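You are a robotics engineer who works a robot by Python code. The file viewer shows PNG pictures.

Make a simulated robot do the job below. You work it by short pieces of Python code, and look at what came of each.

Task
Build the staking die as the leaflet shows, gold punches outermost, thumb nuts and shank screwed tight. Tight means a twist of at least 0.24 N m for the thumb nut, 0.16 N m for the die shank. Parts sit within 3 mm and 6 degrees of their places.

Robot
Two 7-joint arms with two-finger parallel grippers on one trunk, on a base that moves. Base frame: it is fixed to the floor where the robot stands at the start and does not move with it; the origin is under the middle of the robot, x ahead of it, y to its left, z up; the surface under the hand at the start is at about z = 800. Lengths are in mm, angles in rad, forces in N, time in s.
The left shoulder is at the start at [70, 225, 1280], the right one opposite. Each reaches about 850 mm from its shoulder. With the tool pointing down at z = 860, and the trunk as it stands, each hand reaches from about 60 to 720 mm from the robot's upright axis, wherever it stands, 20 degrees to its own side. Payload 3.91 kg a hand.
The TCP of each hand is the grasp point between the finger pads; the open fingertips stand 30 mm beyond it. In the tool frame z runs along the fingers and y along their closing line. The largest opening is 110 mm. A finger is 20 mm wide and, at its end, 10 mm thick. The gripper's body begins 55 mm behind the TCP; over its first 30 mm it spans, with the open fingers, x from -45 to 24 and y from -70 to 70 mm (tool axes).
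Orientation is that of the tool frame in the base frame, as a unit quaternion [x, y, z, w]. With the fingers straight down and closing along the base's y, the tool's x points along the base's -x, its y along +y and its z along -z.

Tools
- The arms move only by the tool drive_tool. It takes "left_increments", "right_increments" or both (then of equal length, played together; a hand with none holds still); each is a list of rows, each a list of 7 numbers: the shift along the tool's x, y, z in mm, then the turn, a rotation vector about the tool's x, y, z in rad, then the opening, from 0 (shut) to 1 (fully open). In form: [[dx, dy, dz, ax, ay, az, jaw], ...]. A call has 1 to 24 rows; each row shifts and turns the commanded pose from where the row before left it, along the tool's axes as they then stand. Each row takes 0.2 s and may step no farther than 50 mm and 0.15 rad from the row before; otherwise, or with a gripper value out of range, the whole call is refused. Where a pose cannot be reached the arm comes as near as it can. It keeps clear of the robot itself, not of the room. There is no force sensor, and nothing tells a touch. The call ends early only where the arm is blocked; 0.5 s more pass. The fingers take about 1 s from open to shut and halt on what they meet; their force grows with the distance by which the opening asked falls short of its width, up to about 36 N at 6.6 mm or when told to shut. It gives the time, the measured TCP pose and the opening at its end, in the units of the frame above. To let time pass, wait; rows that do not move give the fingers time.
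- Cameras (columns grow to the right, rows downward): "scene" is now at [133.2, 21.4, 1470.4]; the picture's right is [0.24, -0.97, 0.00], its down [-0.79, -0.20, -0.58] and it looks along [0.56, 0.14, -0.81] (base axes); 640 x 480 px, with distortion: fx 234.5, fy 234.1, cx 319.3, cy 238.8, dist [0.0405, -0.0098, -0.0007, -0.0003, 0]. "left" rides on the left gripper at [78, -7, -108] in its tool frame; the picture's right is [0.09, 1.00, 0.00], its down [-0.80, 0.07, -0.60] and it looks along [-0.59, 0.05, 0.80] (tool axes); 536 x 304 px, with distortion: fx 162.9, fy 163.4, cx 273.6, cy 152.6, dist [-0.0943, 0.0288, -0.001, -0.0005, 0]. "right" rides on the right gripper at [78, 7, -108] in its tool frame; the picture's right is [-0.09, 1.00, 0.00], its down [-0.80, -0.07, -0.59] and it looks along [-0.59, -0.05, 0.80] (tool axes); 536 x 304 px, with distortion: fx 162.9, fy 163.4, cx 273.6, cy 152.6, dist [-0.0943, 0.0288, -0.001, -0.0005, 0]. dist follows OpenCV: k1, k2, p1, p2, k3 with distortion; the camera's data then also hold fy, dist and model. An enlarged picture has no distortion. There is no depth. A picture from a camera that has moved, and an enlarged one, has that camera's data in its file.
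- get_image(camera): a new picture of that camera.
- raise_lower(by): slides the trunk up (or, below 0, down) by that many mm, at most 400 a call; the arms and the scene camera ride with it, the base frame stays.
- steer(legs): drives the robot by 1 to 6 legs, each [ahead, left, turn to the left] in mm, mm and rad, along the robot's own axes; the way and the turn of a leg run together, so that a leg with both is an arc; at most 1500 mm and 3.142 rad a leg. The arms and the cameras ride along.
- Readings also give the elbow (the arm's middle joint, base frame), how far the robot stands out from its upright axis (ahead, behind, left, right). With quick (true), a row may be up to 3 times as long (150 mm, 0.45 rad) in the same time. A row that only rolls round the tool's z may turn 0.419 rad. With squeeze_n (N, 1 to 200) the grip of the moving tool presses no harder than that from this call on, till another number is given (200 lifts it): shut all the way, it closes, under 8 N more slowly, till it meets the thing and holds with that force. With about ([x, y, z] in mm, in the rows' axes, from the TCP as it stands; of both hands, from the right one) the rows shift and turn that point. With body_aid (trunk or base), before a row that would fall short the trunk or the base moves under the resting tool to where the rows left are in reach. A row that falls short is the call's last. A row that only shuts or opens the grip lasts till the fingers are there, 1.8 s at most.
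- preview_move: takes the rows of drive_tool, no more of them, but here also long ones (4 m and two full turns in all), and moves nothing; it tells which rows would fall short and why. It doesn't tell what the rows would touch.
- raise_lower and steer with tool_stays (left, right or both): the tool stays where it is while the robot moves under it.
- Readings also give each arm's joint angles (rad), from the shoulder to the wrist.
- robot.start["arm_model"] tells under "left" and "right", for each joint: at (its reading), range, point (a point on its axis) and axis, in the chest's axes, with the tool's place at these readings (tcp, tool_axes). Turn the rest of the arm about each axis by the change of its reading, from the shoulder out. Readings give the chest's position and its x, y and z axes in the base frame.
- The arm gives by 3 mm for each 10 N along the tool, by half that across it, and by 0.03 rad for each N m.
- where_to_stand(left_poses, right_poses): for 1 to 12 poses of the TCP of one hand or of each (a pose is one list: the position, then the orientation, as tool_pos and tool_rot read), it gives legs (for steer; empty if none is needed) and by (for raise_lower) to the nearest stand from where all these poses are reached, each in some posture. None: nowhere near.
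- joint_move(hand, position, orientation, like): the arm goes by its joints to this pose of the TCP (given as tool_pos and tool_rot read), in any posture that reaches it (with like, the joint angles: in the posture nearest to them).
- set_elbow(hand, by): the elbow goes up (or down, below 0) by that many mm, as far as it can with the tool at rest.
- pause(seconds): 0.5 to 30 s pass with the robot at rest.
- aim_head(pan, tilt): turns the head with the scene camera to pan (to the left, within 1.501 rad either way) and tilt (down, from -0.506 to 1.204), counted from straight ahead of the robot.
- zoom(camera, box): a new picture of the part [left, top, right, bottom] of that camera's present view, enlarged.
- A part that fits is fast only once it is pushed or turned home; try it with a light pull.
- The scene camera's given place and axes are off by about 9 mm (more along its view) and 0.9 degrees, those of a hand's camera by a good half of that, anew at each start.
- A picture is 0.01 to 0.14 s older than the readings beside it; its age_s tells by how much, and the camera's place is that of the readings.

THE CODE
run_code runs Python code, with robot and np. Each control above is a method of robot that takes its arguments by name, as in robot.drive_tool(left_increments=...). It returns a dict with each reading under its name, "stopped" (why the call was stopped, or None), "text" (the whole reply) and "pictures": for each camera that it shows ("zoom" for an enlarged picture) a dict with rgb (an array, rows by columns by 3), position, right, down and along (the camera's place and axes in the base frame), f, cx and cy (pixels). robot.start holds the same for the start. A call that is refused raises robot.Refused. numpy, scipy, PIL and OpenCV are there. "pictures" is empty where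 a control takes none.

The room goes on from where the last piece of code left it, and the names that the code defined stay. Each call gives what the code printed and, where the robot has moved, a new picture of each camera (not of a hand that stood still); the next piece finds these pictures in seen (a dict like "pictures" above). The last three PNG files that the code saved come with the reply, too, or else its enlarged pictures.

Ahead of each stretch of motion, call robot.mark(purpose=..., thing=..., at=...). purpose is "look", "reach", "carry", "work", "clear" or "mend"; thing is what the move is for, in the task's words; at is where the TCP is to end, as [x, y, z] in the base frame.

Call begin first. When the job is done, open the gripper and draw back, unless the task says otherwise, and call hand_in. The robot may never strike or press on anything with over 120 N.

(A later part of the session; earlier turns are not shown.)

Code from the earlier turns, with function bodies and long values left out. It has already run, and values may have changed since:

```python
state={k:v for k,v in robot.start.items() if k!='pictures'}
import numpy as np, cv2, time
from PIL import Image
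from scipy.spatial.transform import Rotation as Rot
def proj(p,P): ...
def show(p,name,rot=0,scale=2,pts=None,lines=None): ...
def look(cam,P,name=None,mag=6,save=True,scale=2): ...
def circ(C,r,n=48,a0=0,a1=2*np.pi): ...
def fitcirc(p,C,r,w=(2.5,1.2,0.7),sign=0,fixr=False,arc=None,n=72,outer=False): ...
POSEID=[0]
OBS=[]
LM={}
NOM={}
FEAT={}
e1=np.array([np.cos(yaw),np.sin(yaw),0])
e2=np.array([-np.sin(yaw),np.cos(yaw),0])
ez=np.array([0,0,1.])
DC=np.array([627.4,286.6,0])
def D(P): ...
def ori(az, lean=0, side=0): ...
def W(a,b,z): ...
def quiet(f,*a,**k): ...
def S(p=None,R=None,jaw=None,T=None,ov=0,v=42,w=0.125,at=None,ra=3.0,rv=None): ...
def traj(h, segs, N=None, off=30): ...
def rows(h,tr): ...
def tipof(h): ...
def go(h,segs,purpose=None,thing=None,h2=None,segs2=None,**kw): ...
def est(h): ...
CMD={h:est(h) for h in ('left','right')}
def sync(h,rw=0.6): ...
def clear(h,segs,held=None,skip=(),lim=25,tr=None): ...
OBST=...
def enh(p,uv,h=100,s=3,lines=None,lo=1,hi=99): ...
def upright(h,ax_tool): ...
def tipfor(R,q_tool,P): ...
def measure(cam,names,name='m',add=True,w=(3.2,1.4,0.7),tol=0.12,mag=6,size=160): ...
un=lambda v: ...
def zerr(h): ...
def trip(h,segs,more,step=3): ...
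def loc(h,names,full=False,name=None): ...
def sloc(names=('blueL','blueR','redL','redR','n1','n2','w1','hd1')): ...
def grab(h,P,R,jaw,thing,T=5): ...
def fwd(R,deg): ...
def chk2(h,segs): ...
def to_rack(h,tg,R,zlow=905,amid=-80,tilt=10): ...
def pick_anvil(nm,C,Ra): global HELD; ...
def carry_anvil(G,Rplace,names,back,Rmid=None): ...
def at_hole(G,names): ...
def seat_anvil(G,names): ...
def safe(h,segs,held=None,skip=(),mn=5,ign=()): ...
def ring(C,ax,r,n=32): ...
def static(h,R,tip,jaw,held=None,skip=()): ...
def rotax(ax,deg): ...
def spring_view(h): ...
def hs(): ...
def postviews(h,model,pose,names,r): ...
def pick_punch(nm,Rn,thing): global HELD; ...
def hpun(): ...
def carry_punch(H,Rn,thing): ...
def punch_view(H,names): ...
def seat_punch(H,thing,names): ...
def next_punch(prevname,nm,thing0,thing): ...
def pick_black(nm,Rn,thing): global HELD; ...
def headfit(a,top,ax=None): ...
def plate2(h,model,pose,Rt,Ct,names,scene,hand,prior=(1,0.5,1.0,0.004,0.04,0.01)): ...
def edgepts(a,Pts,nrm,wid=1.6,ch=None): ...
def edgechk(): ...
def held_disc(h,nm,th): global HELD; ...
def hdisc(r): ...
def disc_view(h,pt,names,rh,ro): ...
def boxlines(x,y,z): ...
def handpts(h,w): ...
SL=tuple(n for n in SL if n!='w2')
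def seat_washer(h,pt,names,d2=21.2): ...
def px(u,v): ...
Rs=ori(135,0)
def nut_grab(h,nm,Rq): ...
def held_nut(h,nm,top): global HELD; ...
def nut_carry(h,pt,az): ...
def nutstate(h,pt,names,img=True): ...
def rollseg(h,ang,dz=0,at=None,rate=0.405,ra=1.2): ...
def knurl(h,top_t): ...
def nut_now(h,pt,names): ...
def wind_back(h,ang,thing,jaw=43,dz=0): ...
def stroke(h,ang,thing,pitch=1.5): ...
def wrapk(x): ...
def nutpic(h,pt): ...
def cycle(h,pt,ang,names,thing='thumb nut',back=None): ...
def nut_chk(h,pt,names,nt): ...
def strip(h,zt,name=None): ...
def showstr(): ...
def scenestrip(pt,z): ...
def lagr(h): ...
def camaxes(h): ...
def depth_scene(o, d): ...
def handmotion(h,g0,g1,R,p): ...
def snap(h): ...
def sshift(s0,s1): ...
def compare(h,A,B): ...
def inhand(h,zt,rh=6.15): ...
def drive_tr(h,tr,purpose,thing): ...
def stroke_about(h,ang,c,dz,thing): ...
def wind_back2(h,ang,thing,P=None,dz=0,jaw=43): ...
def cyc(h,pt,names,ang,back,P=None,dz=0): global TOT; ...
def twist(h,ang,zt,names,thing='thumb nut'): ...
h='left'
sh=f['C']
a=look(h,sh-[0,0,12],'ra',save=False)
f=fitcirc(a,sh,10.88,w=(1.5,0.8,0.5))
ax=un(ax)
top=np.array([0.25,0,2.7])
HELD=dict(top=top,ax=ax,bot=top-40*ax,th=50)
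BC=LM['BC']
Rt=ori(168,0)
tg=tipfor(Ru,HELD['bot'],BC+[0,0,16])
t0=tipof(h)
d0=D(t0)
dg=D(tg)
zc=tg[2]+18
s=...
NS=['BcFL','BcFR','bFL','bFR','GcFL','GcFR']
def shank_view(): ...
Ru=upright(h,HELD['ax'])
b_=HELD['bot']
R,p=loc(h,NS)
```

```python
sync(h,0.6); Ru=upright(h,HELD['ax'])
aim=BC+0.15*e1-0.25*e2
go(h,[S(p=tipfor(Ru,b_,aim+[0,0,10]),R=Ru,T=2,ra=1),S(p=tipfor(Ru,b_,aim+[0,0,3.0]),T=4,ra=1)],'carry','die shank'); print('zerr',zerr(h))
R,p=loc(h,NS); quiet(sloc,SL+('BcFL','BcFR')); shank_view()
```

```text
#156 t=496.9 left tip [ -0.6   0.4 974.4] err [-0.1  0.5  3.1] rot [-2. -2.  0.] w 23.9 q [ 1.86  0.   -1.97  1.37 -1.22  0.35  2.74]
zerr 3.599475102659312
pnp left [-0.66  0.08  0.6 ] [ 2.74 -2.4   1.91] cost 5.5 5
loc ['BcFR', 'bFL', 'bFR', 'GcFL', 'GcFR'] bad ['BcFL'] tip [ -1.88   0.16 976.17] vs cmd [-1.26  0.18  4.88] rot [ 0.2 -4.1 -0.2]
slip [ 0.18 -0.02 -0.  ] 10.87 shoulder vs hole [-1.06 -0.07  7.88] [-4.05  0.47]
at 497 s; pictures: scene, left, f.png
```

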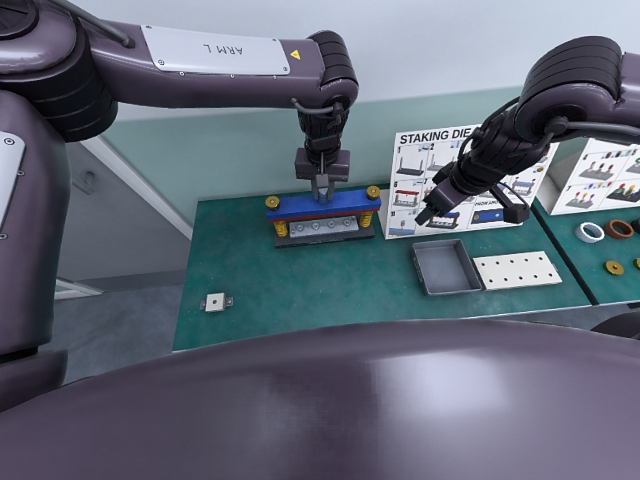

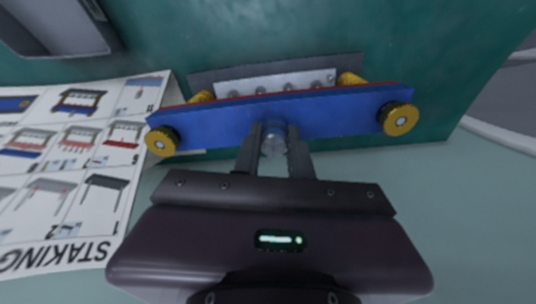

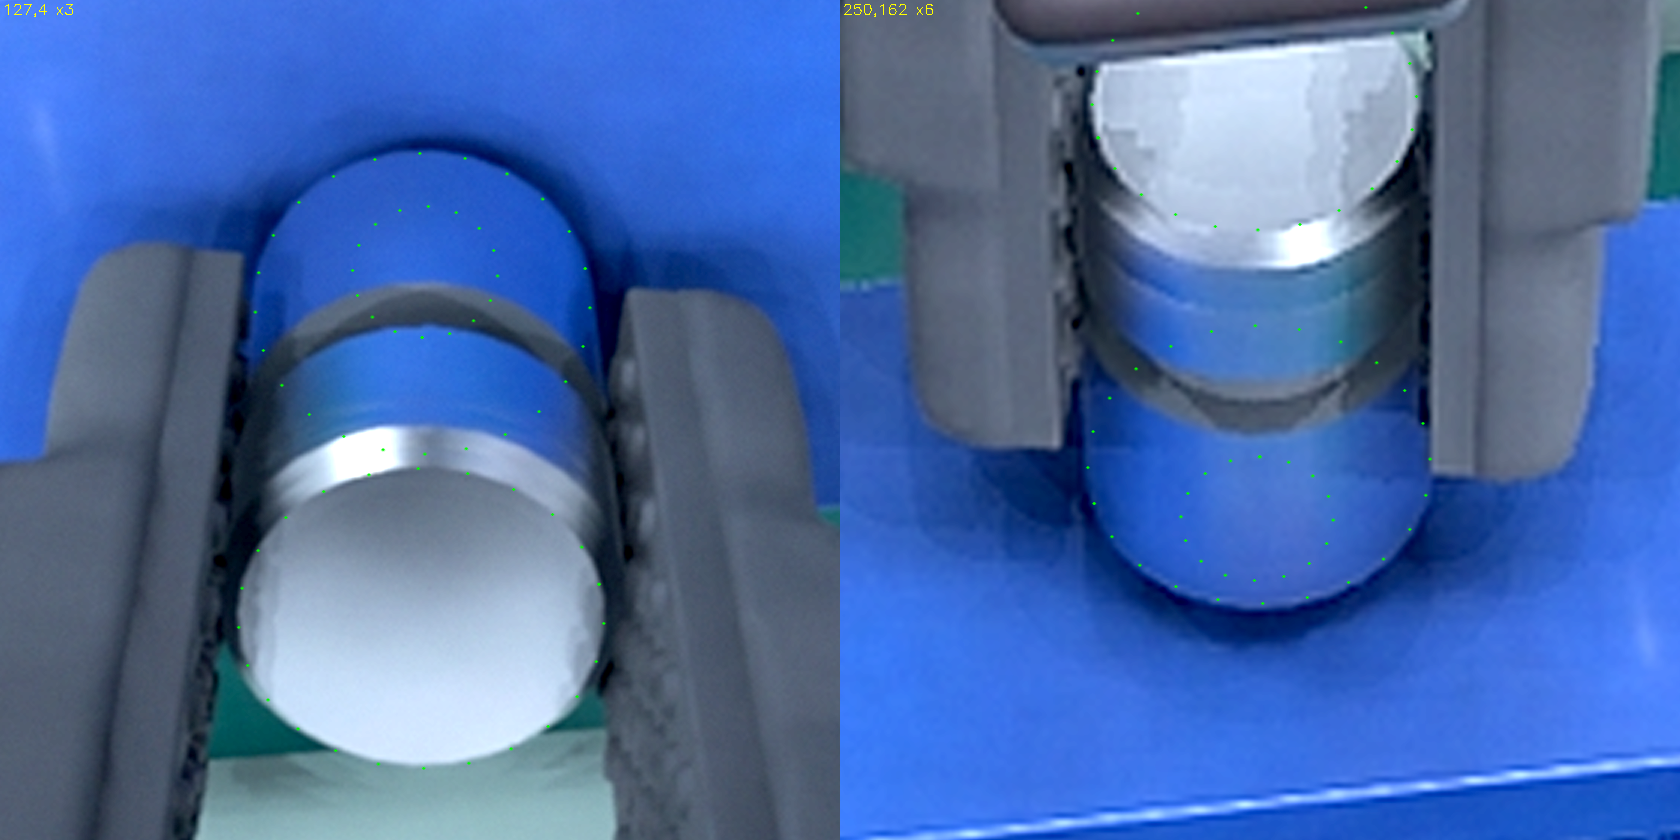

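```python
print(FEAT.get('ptR'))
FEAT['ptL']=dict(r=4.0); FEAT['ptR']=dict(r=4.0)
F=measure('scene',['ptL','ptR'],'m2',add=False,w=(1.2,0.7,0.5))
F=measure(h,['ptL','ptR'],'m1',add=False,w=(1.5,0.8,0.5))
a=look('right',W(0,0,970),'ra',save=False,mag=3); show(a,'a',scale=1.5)
```

```text
None
s ptL     [ -1.38 128.18 976.43] d [-0.24  0.22] r 3.99 med 0.04 
s ptR     [  -1.39 -128.04  976.42] d [-0.22 -0.28] r 3.97 med 0.05 
l ptL     [ -1.72 129.07 976.43] d [-0.58  1.11] r 4.04 med 0.02 
l ptR     [  -1.44 -128.52  976.42] d [-0.27 -0.76] r 4.04 med 0.03
at 497 s; pictures: m2.png, m1.png, a.png
```

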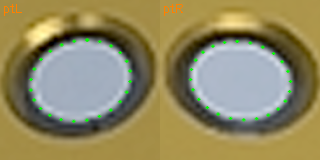

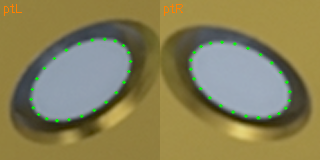

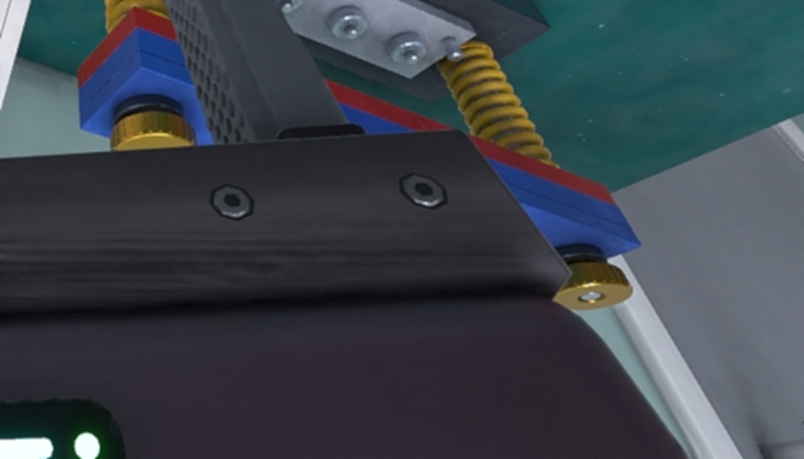

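```python
LM['ptL']=W(-1.25,128.1,976.43); LM['ptR']=W(-1.25,-127.9,976.42)
NS2=['ptL','ptR','BcFR','bFL','bFR','GcFL','GcFR']
OBS[:]=[o for o in OBS if not(o['p']['view']==('left',POSEID[0]))]
R,p=loc(h,NS2); print('shoulder',(D(R@HELD['bot']+p)-D(BC)).round(2))
print({k:v for k,v in state.items() if 'allow' in k})
s=[rollseg(h,5.5,0)]; clear(h,s,lim=60); print(robot.preview_move(left_increments=rows(h,traj(h,s)))['text'])
stroke_about(h,5.5,(0.3,0),0,'die shank'); TOT=5.5; print('zerr',zerr(h),'lag',lagr(h),state['left_gripper_width'])
R,p=loc(h,NS2+['BcFL']); quiet(sloc,SL+('BcFL','BcFR','ptL','ptR')); shank_view()
```

```text
pnp left [ 0.85 -0.4   0.23] [3.91 2.58 1.73] cost 18.0 7
loc ['ptL', 'ptR', 'BcFR', 'bFL', 'bFR', 'GcFL', 'GcFR'] bad [] tip [ -1.1   -0.3  975.42] vs cmd [-0.49 -0.27  4.12] rot [ 1.3  0.9 -0.4]
shoulder [-0.35 -0.51  7.12]
{"left joints allow a turn about the tool's z of": [6.109, -0.349]}
clearance [(15.3, 'finger', 'blue', 4), (37.2, 'finger', 'red', 4), (40.1, 'cam', 'rhand', 13), (58.0, 'cam', 'wall', 9)]
every row is in reach
#157 t=500.3 left tip [ -2.4  -1.1 973.5] err [-1.7 -1.3  2.2] rot [-1.  4.  5.] w 23.9 q [ 2.11 -0.14 -2.33  1.47 -0.78  0.61 -2.49]
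zerr 2.5237006082850257 lag 5.0 23.9
pnp left [-0.62  0.19  0.13] [1.25 1.26 1.69] cost 1.4 5
loc ['ptR', 'bFL', 'GcFL', 'GcFR', 'BcFL'] bad [] tip [ -1.13  -0.13 974.26] vs cmd [-0.48 -0.32  2.97] rot [1.2 4.5 7.2]
slip [ 0.25 -0.    0.  ] 10.85 shoulder vs hole [-0.38 -0.56  5.97] [ 4.04 -0.6 ]
at 500 s; pictures: scene, left, f.png
```

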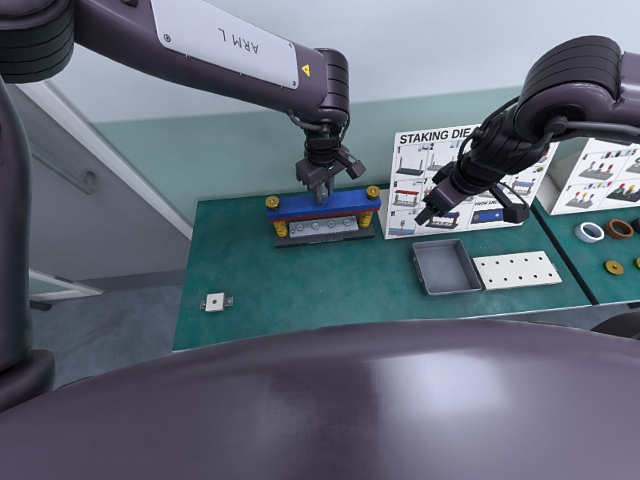

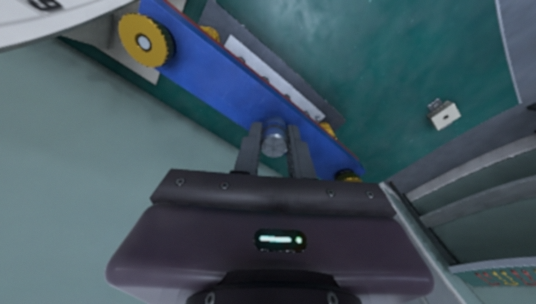

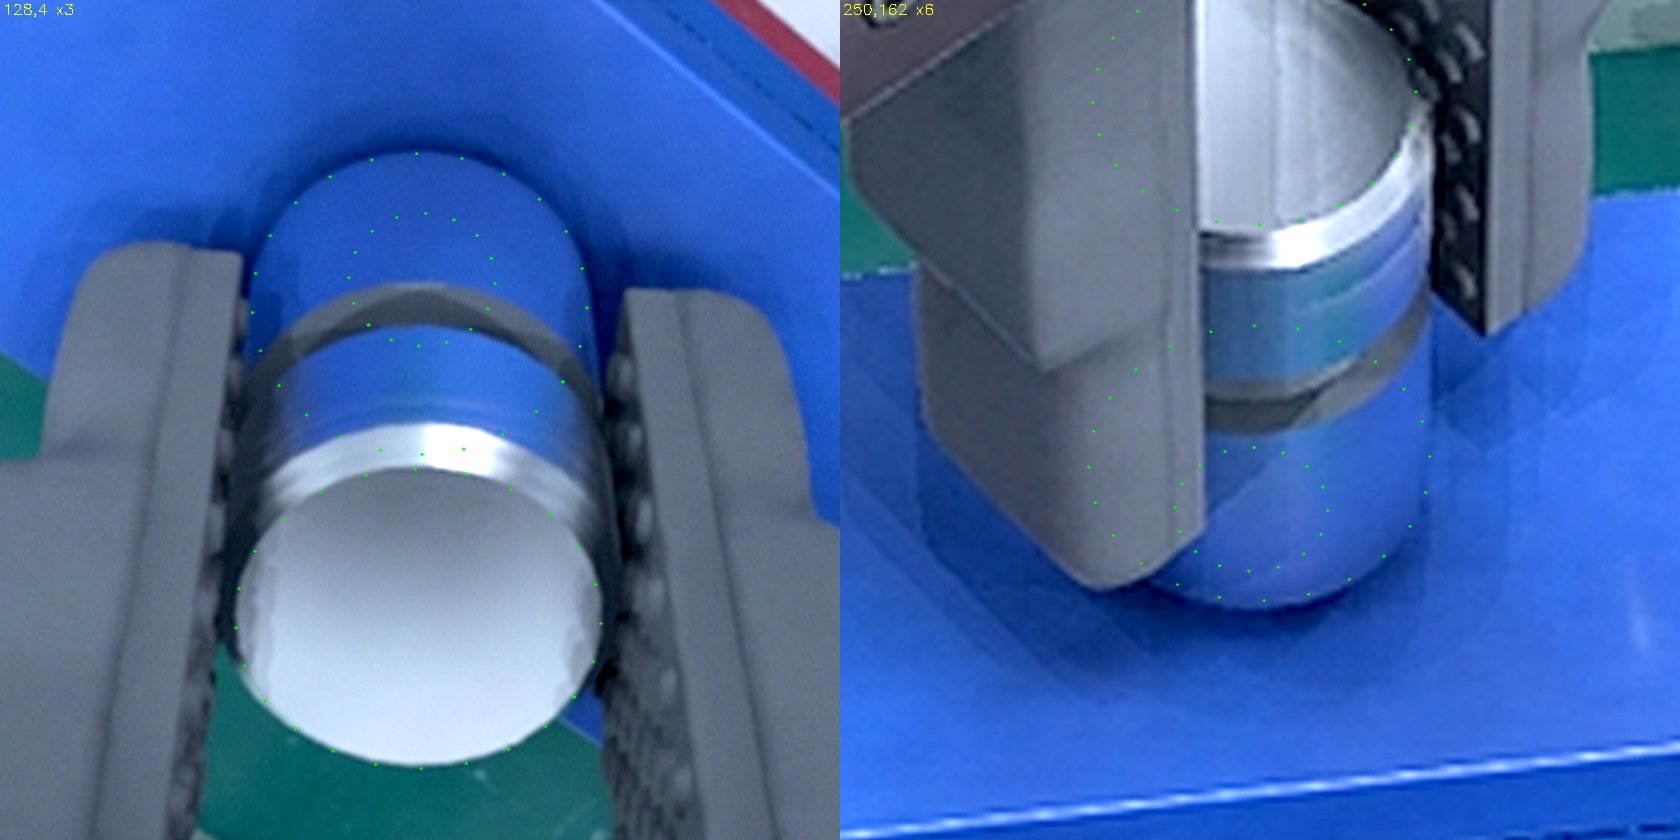

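```python
ZS=[BC[2]+40+5.97]
def shank_h(tag=''):
    R,p=quiet(loc,h,NS2+['BcFL']); quiet(sloc,SL+('BcFL','BcFR','ptL','ptR'))
    C=np.r_[BC[:2],ZS[0]]; a=look(h,C,'ra',save=False); f=fitcirc(a,C,10.88,w=(1.8,0.9,0.5)); cam=p+R@NOM[h][1]; d=f['C']-cam
    t=((BC[:2]-cam[:2])@d[:2])/(d[:2]@d[:2]); Q=cam+d*t; Q2=cam+d*10.88/f['r']
    lag=-(Rot.from_matrix(R@CMD[h][0].T).as_rotvec()@R[:,2])*1000
    print(tag,'total %.1f gap by axis %.2f by size %.2f'%(TOT,Q[2]-BC[2]-40,Q2[2]-BC[2]-40),'in tool',(R.T@(f['C']-p)).round(2),'tip',D(p+R[:,2]*30).round(2),'lag %.1f cam %.1f'%(lagr(h),lag),'w',state['left_gripper_width'])
def shankpic():
    C=np.r_[BC[:2],ZS[0]]; a=look(h,C-[0,0,20],'ra',save=False,mag=5); b=look('scene',C-[0,0,35],'sa',save=False)
    L=[circ(C,10.88,24),circ(BC,12.2,24)]
    Image.fromarray(np.hstack([enh(a,proj(a,C-[0,0,24]),140,2,L),enh(b,proj(b,C-[0,0,35]),70,4,L)])).save('f.png')
def scyc(ang,back,dz=0):
    global TOT
    wind_back2(h,back,'die shank',None,dz,jaw=33); shank_h('back')
    stroke(h,ang,'die shank'); TOT+=ang; ZS[0]-=1.5*ang/6.283; shank_h('turn')
shank_h('now')
scyc(5.85,5.5,dz=-1.0); scyc(5.85,5.85,dz=-0.5); shankpic()
```

```text
now total 5.5 gap by axis 5.01 by size 5.87 in tool [0.39 0.   2.7 ] tip [ -1.14  -0.12 974.26] lag 5.0 cam 7.2 w 23.9
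#158 t=505.0 left tip [ -2.2  -0.3 970.5] err [-1.5 -0.6 -1.8] rot [2. 4. 2.] w 24.4 q [ 1.79  0.02 -1.89  1.34 -1.31  0.28  2.69]
back total 5.5 gap by axis 5.27 by size 5.66 in tool [ 0.86 -0.02 -0.48] tip [ -0.94  -0.29 971.07] lag 2.1 cam 3.5 w 24.4
#159 t=508.6 left tip [ -2.   -0.5 969.1] err [-1.1 -0.6 -1.8] rot [-3.  7. -3.] w 24.3 q [ 2.14 -0.16 -2.38  1.49 -0.69  0.63 -2.79]
turn total 11.3 gap by axis 3.64 by size 4.11 in tool [ 1.05 -0.02 -0.65] tip [ -0.75  -0.06 969.5 ] lag -2.7 cam -2.1 w 24.3
#160 t=513.8 left tip [ -1.   -0.6 971.6] err [-0.3 -0.6  0.2] rot [-8.  2.  4.] w 24.4 q [ 1.78  0.02 -1.89  1.35 -1.3   0.28  2.69]
back total 11.3 gap by axis 3.82 by size 4.03 in tool [ 1.58 -0.04  0.24] tip [ -0.15  -0.47 970.4 ] lag 4.1 cam 5.5 w 24.4
#161 t=517.4 left tip [ -1.4  -0.3 967.9] err [-0.7 -0.5 -2.1] rot [ 0.  2. -9.] w 24.3 q [ 2.14 -0.15 -2.38  1.49 -0.7   0.62 -2.81]
turn total 17.2 gap by axis 2.17 by size 3.03 in tool [ 1.36 -0.02  0.32] tip [ -0.39   0.26 969.09] lag -8.9 cam -4.6 w 24.3
at 517 s; pictures: scene, left, f.png
```

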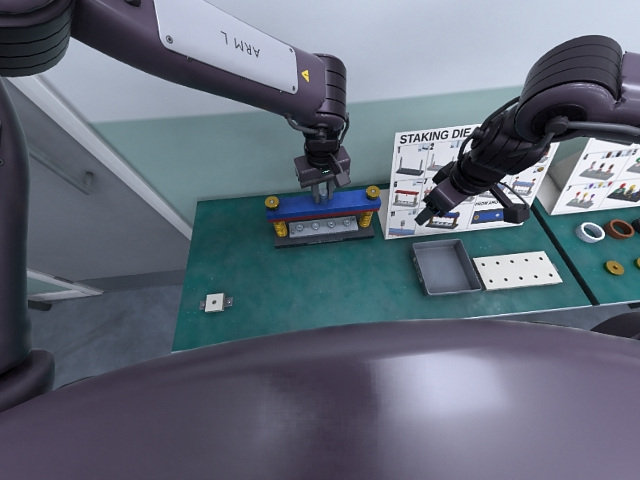

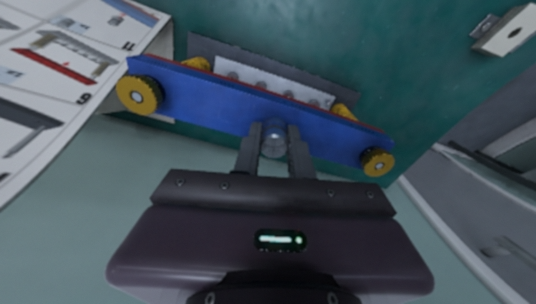

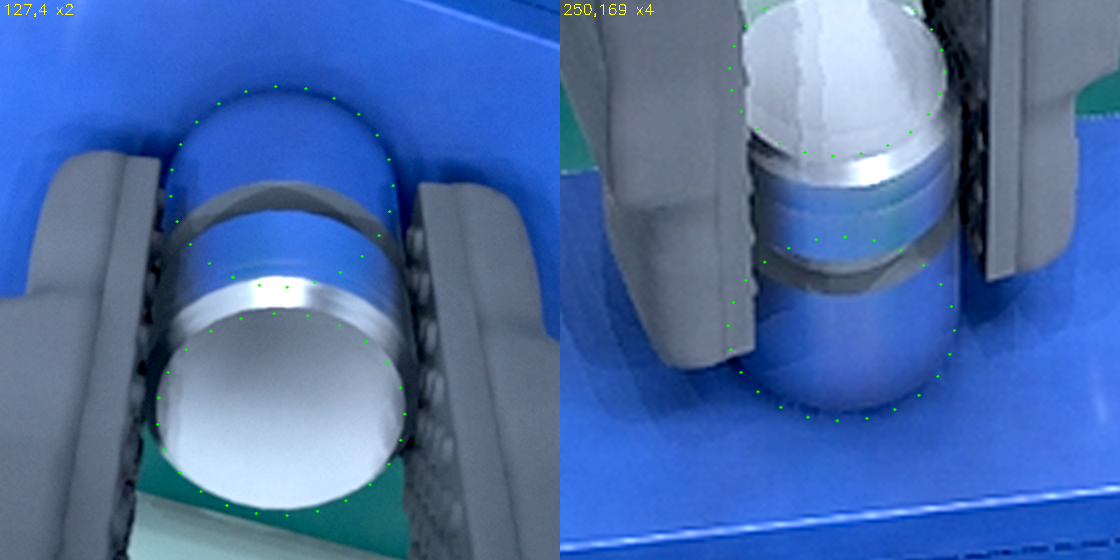

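```python
ZS[0]=BC[2]+40+2.6
scyc(5.85,5.85,dz=-0.5); shankpic(); Image.open('f.png').save('a.png')
scyc(5.85,5.85,dz=-0.5); shankpic()
```

```text
#162 t=522.3 left tip [ -1.3  -0.7 968.1] err [-0.6 -0.7 -2.4] rot [-8.  2. -2.] w 24.4 q [ 1.8   0.02 -1.92  1.36 -1.27  0.29  2.7 ]
back total 17.2 gap by axis 2.32 by size 2.79 in tool [ 0.78  0.04 -0.09] tip [ -0.63  -0.49 968.1 ] lag -1.9 cam 1.5 w 24.4
#163 t=525.9 left tip [ -1.3  -0.1 966.7] err [-0.5 -0.3 -2.4] rot [-0.  4. -7.] w 24.3 q [ 2.13 -0.15 -2.38  1.48 -0.7   0.61 -2.81]
turn total 23.0 gap by axis 0.84 by size 1.27 in tool [ 0.91  0.04 -0.26] tip [ -0.46   0.13 966.53] lag -7.0 cam -2.3 w 24.3
#164 t=530.8 left tip [ -1.8   0.1 967. ] err [-1.  -0.  -2.6] rot [-4.  6.  4.] w 24.4 q [ 1.77  0.02 -1.88  1.34 -1.31  0.27  2.69]
back total 23.0 gap by axis 0.90 by size 1.36 in tool [0.65 0.05 0.88] tip [ -0.8   -0.24 967.67] lag 4.1 cam 3.6 w 24.4
#165 t=534.4 left tip [  0.5   0.5 966.7] err [ 1.3  0.3 -1.5] rot [-2.  3.  7.] w 24.2 q [ 2.12 -0.15 -2.37  1.48 -0.71  0.61 -2.8 ]
turn total 28.9 gap by axis 0.39 by size 0.81 in tool [2.08 0.07 0.62] tip [  1.35   0.52 966.01] lag 7.1 cam 9.8 w 24.2
at 534 s; pictures: scene, a.png, f.png
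```

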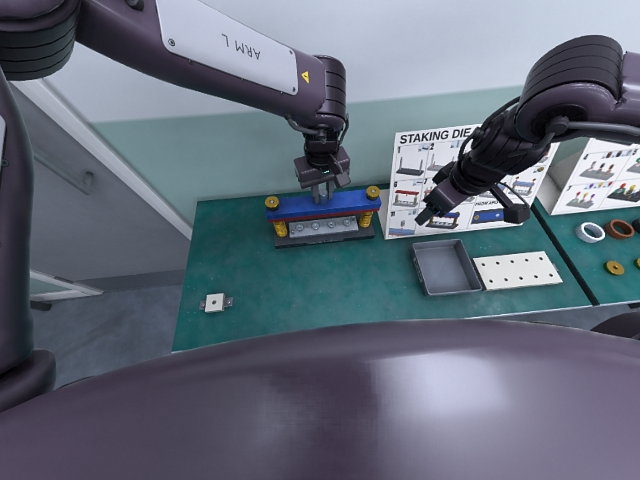

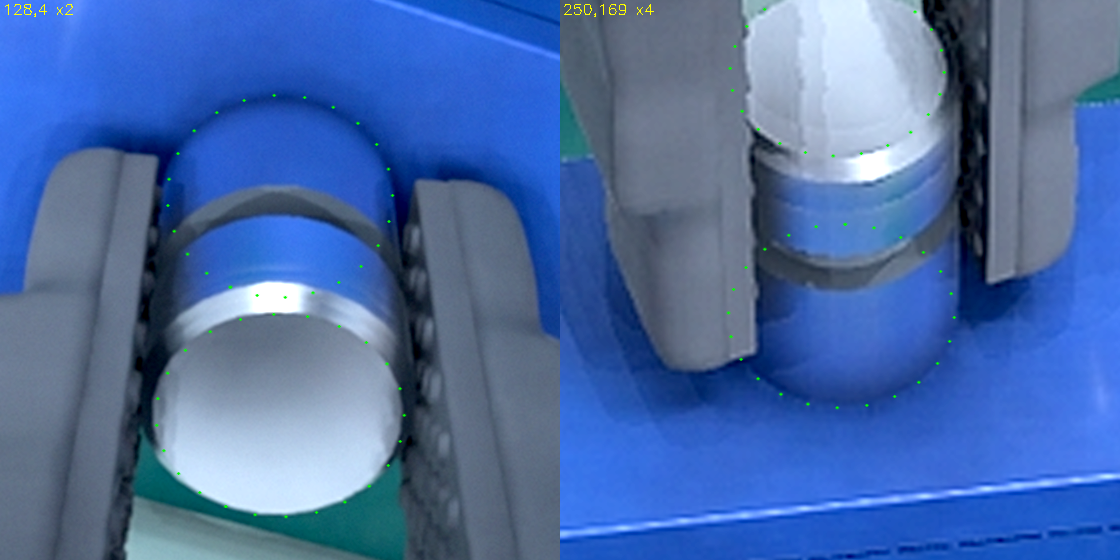

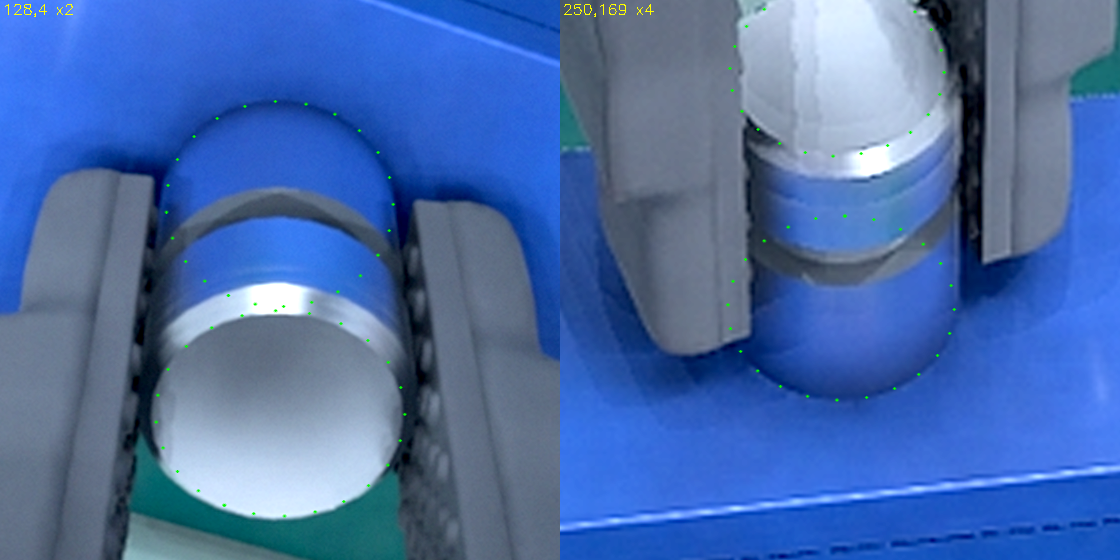

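```python
R0_,p0_=est(h); g0=robot.get_image(camera=h)['pictures'][h]['rgb']; l0=lagr(h)
go(h,[S(jaw=50,T=1)],'clear','die shank')
g1=robot.get_image(camera=h)['pictures'][h]['rgb']; handmotion(h,g0,g1,R0_,p0_); print('reading lag',l0,lagr(h))
ZS[0]=BC[2]+40.4; shank_h('open'); shankpic()
```

```text
#166 t=535.4 left tip [ -0.    0.6 966.1] err [ 0.8  0.4 -2.1] rot [1. 6. 1.] w 50.1 q [ 2.12 -0.15 -2.37  1.48 -0.71  0.61 -2.81]
hand turned (tool axes, mrad) [-2.5  2.8  9.1] shift [0.95 0.88 0.61] n 223 med px 0.517
reading lag 7.1 1.3
open total 28.9 gap by axis 0.29 by size 0.67 in tool [ 1.44 -1.21 -0.34] tip [ -0.1    1.56 965.65] lag 1.3 cam -0.1 w 50.1
at 535 s; pictures: scene, left, f.png
```

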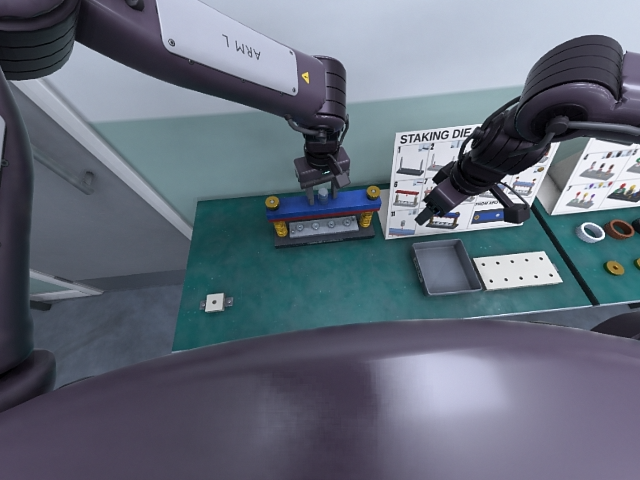

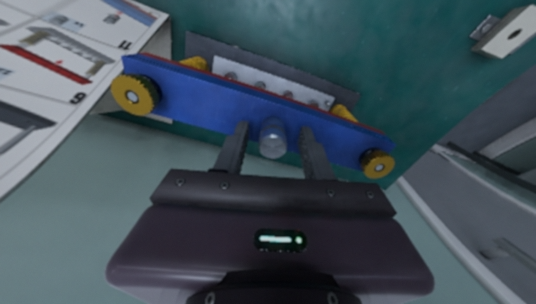

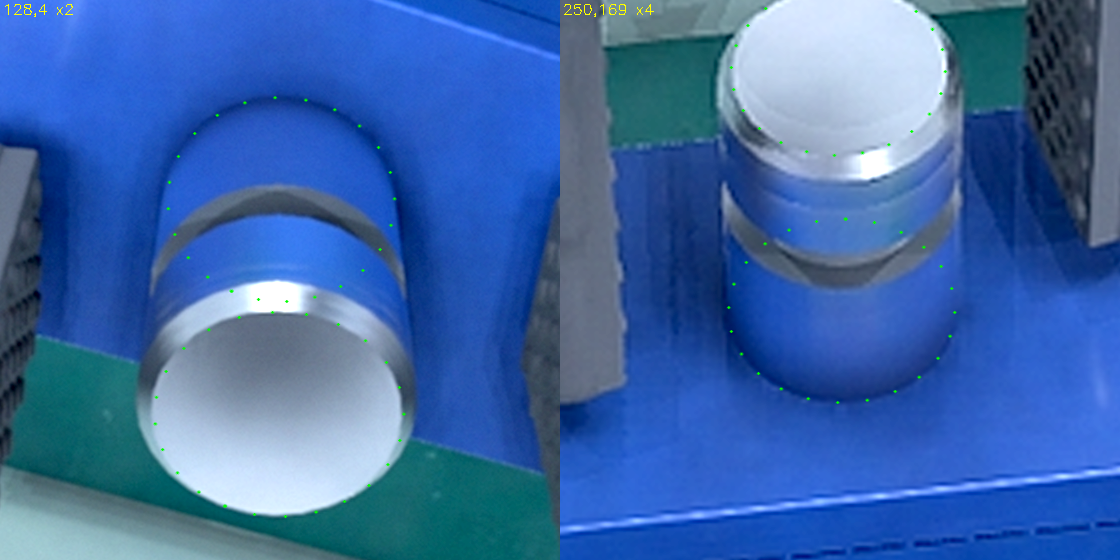

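```python
OBST['shank']=('c',D(BC)[:2],12.5,955.8,996.3)
t0=tipof(h); z1=1016; Rp_=fwd(ori(-175-360+360,0),10); 
Rp_=fwd(Rot.from_rotvec(ez*np.radians(50)).as_matrix()@CMD[h][0],10)
s=[S(p=np.r_[t0[:2],z1],T=5,ra=2),S(p=W(-90,0,z1),at=4,T=7),S(p=W(-90,270,z1),at=5,T=13),S(R=Rp_,at=5,T=12,ra=1.5),S(jaw=70,at=5,T=4)]
print(chk2(h,s)); go(h,safe(h,s,mn=9),'clear','die shank')
sloc(SL+('BcFL','BcFR','ptL','ptR'))
for n in ('ptL','ptR'):
    out=[]
    for k in range(3):
        P=LM[n]; b=look('scene',P,'sa',save=False); f1=fitcirc(b,P,4.0,w=(1.0,0.6,0.4)); f2=fitcirc(b,P+[0,0,0.8],16.4,w=(1.0,0.6,0.4),fixr=False); f3=fitcirc(b,P+[0,0,0.8],6.15,w=(0.8,0.5,0.4),outer=True)
        out.append(np.r_[(D(f2['C'])-D(f1['C']))[:2],f2['r'],(D(f3['C'])-D(f1['C']))[:2],f3['r']])
    print(n,np.round(out,2))
b=look('scene',W(0,0,915),'sa',mag=4.2,save=False); show(b,'a',scale=2)
ims=[]
for n in ('ptL','ptR'):
    b=look('scene',LM[n],'sa',save=False); ims.append(enh(b,proj(b,LM[n]-[0,0,8]),56,6))
Image.fromarray(np.hstack(ims)).save('f.png')
```

```text
(np.float64(0.17), 2, np.float64(0.14), array([ 2.24,  1.01, -2.2 ,  2.28, -1.25,  0.06, -2.42]))
(18, np.float64(33.1), np.float64(0.085)) [(12.3, 'finger', 'shank', 1), (13.3, 'finger', 'blue', 1)]
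#167 t=540.0 left tip [ -89.4  271.  1012.6] err [ 0.6  1.2 -3.4] rot [-6. -1. -5.] w 70.2 q [ 2.28  0.99 -2.25  2.29 -1.22  0.07 -2.4 ]
pnp scene [ 0.02 -0.22  0.03] [ 0.21 -0.07 -0.01] cost 2.2 12
ptL [[-0.42 -0.21 16.91 -0.06  0.    6.16]
 [-0.42 -0.2  16.91 -0.06  0.    6.16]
 [-0.42 -0.21 16.91 -0.06  0.    6.16]]
ptR [[-0.52 -0.02 16.93 -0.07 -0.04  6.12]
 [-0.46  0.   16.88 -0.07 -0.05  6.13]
 [-0.5  -0.02 16.91 -0.07 -0.04  6.12]]
at 540 s; pictures: scene, left, a.png, f.png
```

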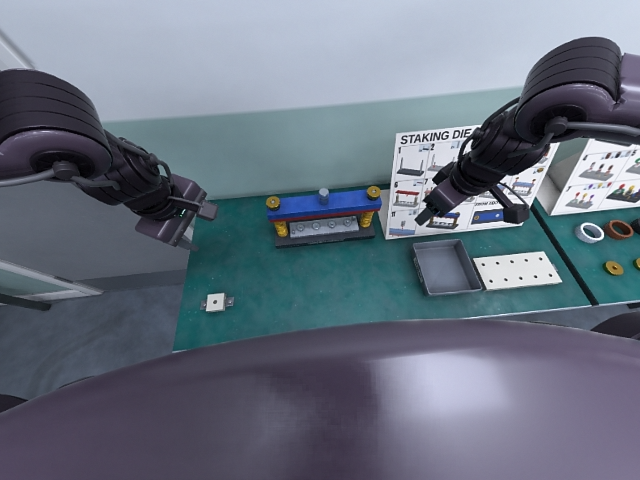

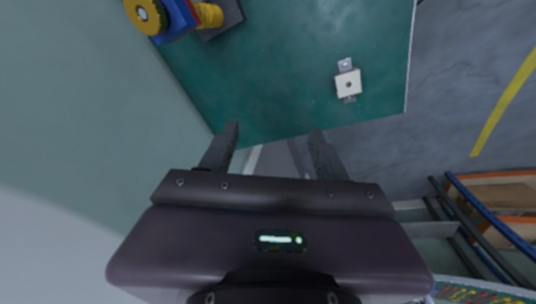

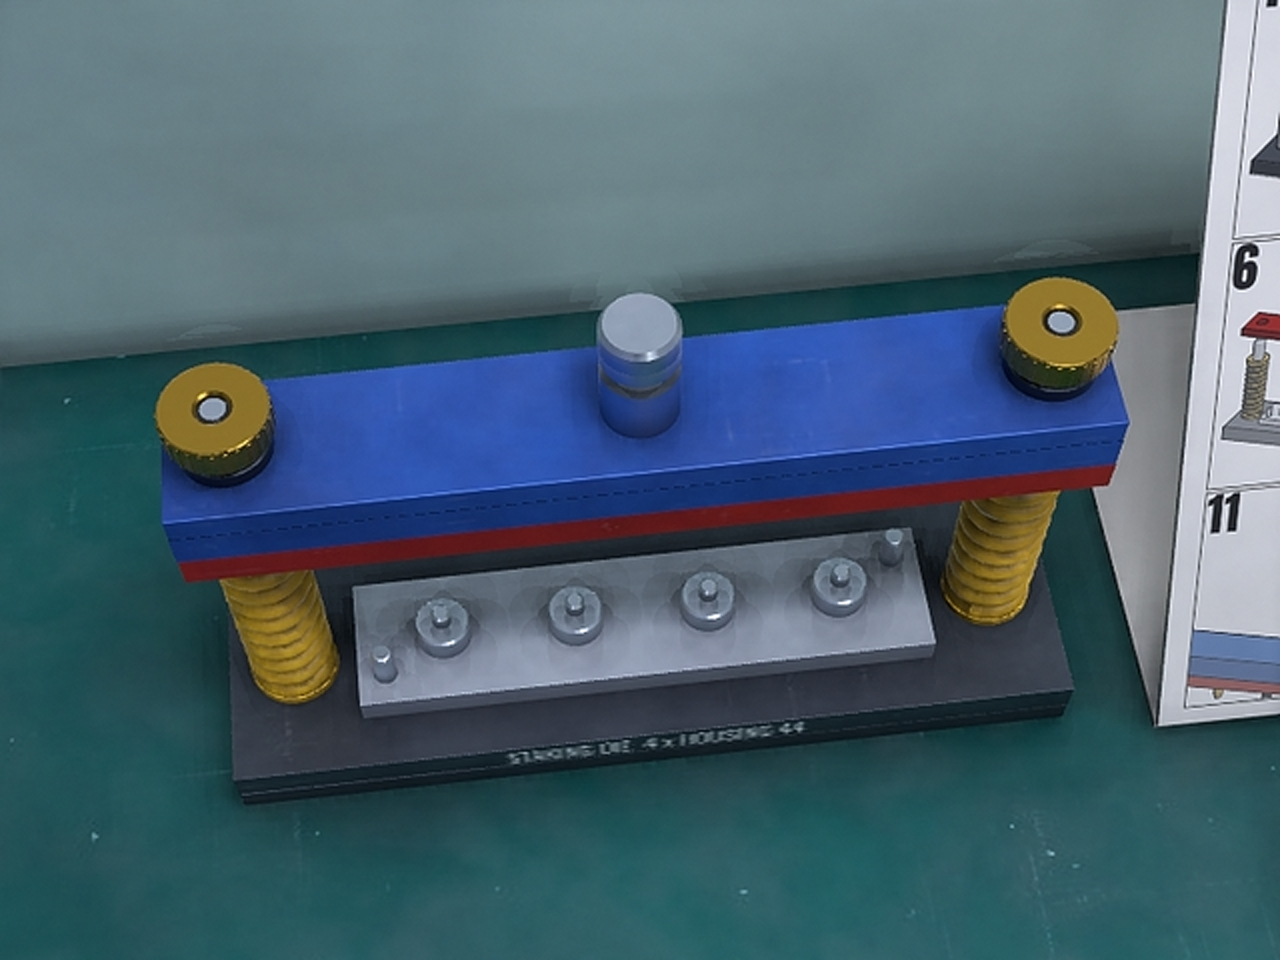

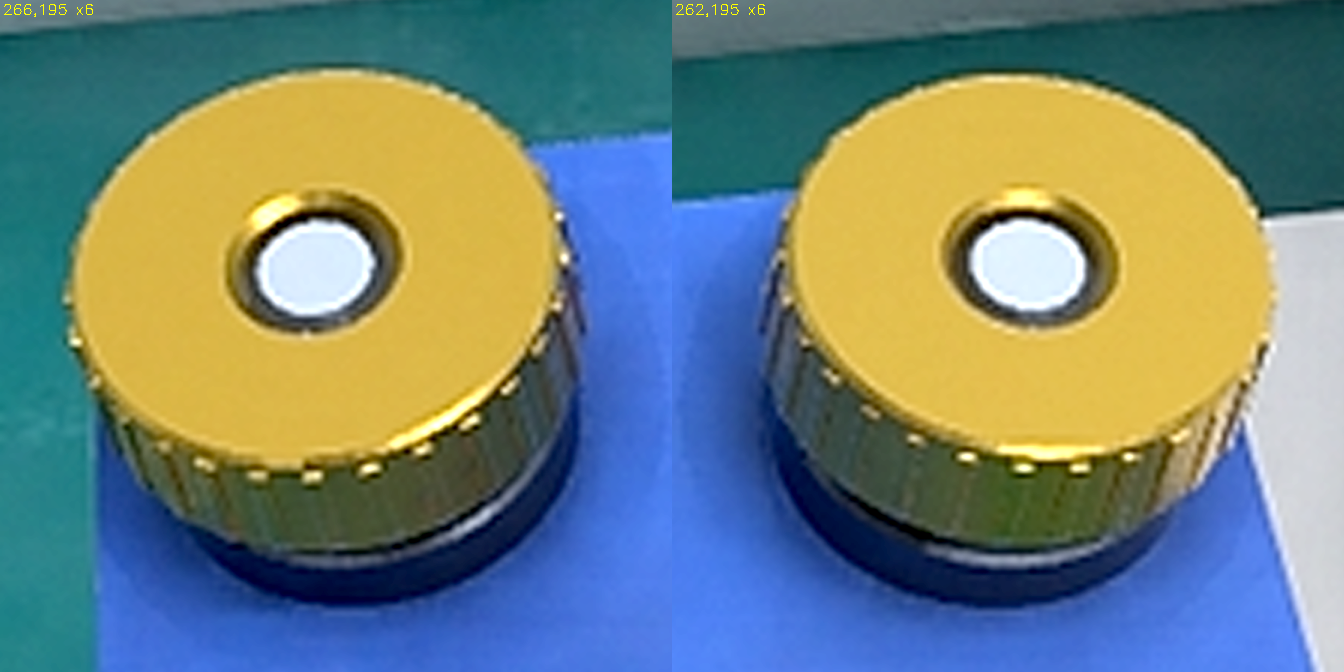

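```python
o=OBST['tray']; c=np.array(o[1],float); hs=np.array(o[2],float)
Lt=np.array([W(c[0]+a*hs[0],c[1]+b*hs[1],837.2) for a,b in ((-1,-1),(1,-1),(1,1),(-1,1),(-1,-1))])
Ll=np.array([W(-59,-186,800),W(95,-186,1061),W(95,-609,1061),W(-59,-609,800),W(-59,-186,800)])
b=look('scene',W(-100,-200,830),'sa',mag=1.5,save=False); show(b,'a',scale=2,lines=[Lt,Ll])
f=fitcirc(look('scene',np.r_[BC[:2],996],'sa',save=False),np.r_[BC[:2],996],10.88,w=(1.5,0.8,0.5)); print('shank top',D(f['C']).round(2),round(f['r'],2),'hole',D(BC).round(2))
print(state['left_gripper_width'],state['right_gripper_width'])
```

```text
shank top [ -1.17   0.12 996.  ] 10.99 hole [ -1.05   0.28 955.59]
70.2 70.3
at 540 s; pictures: a.png
```

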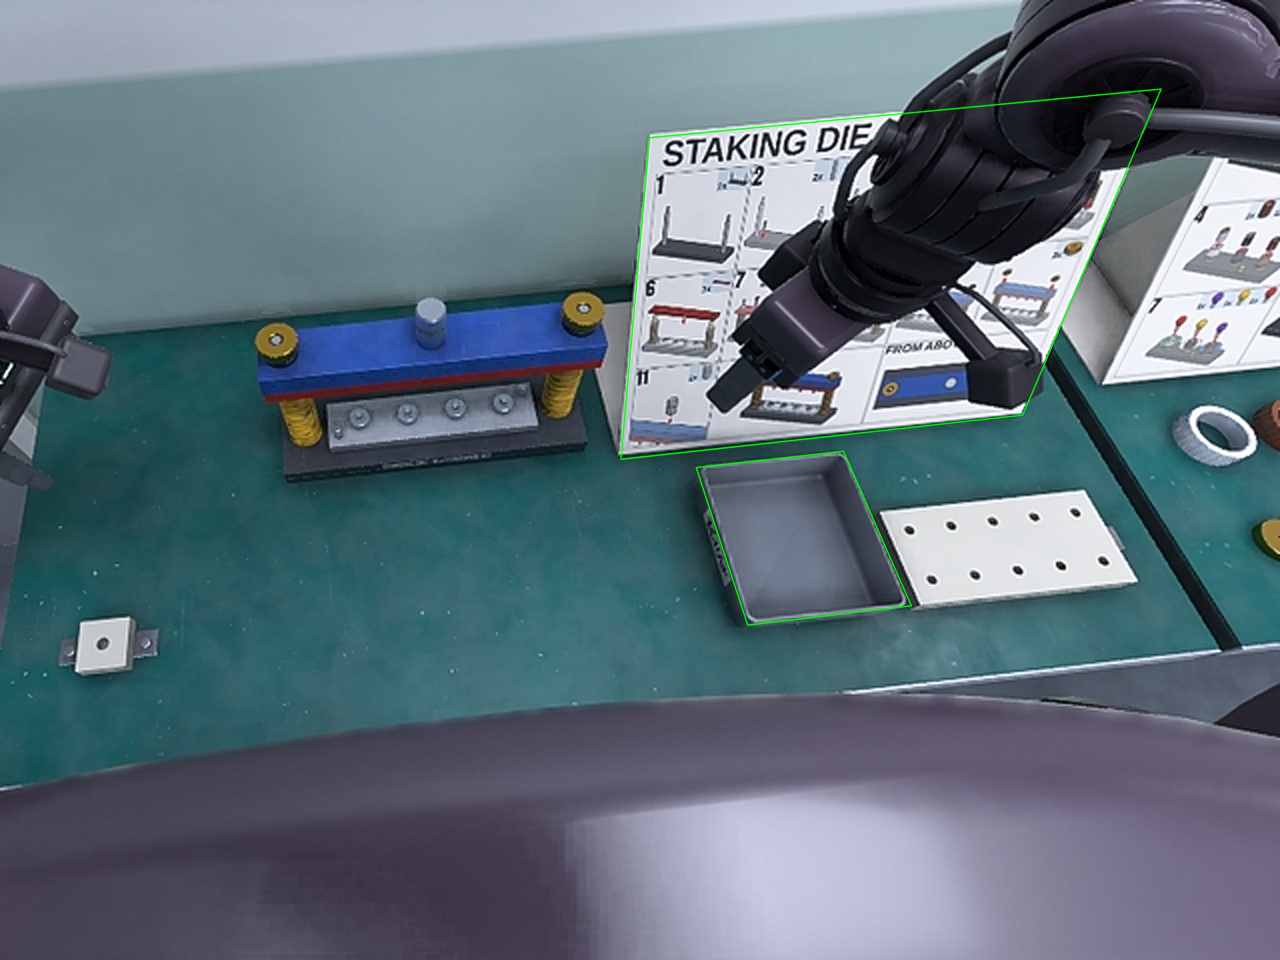

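Request:
hand_in()

```text
Handed in.
```

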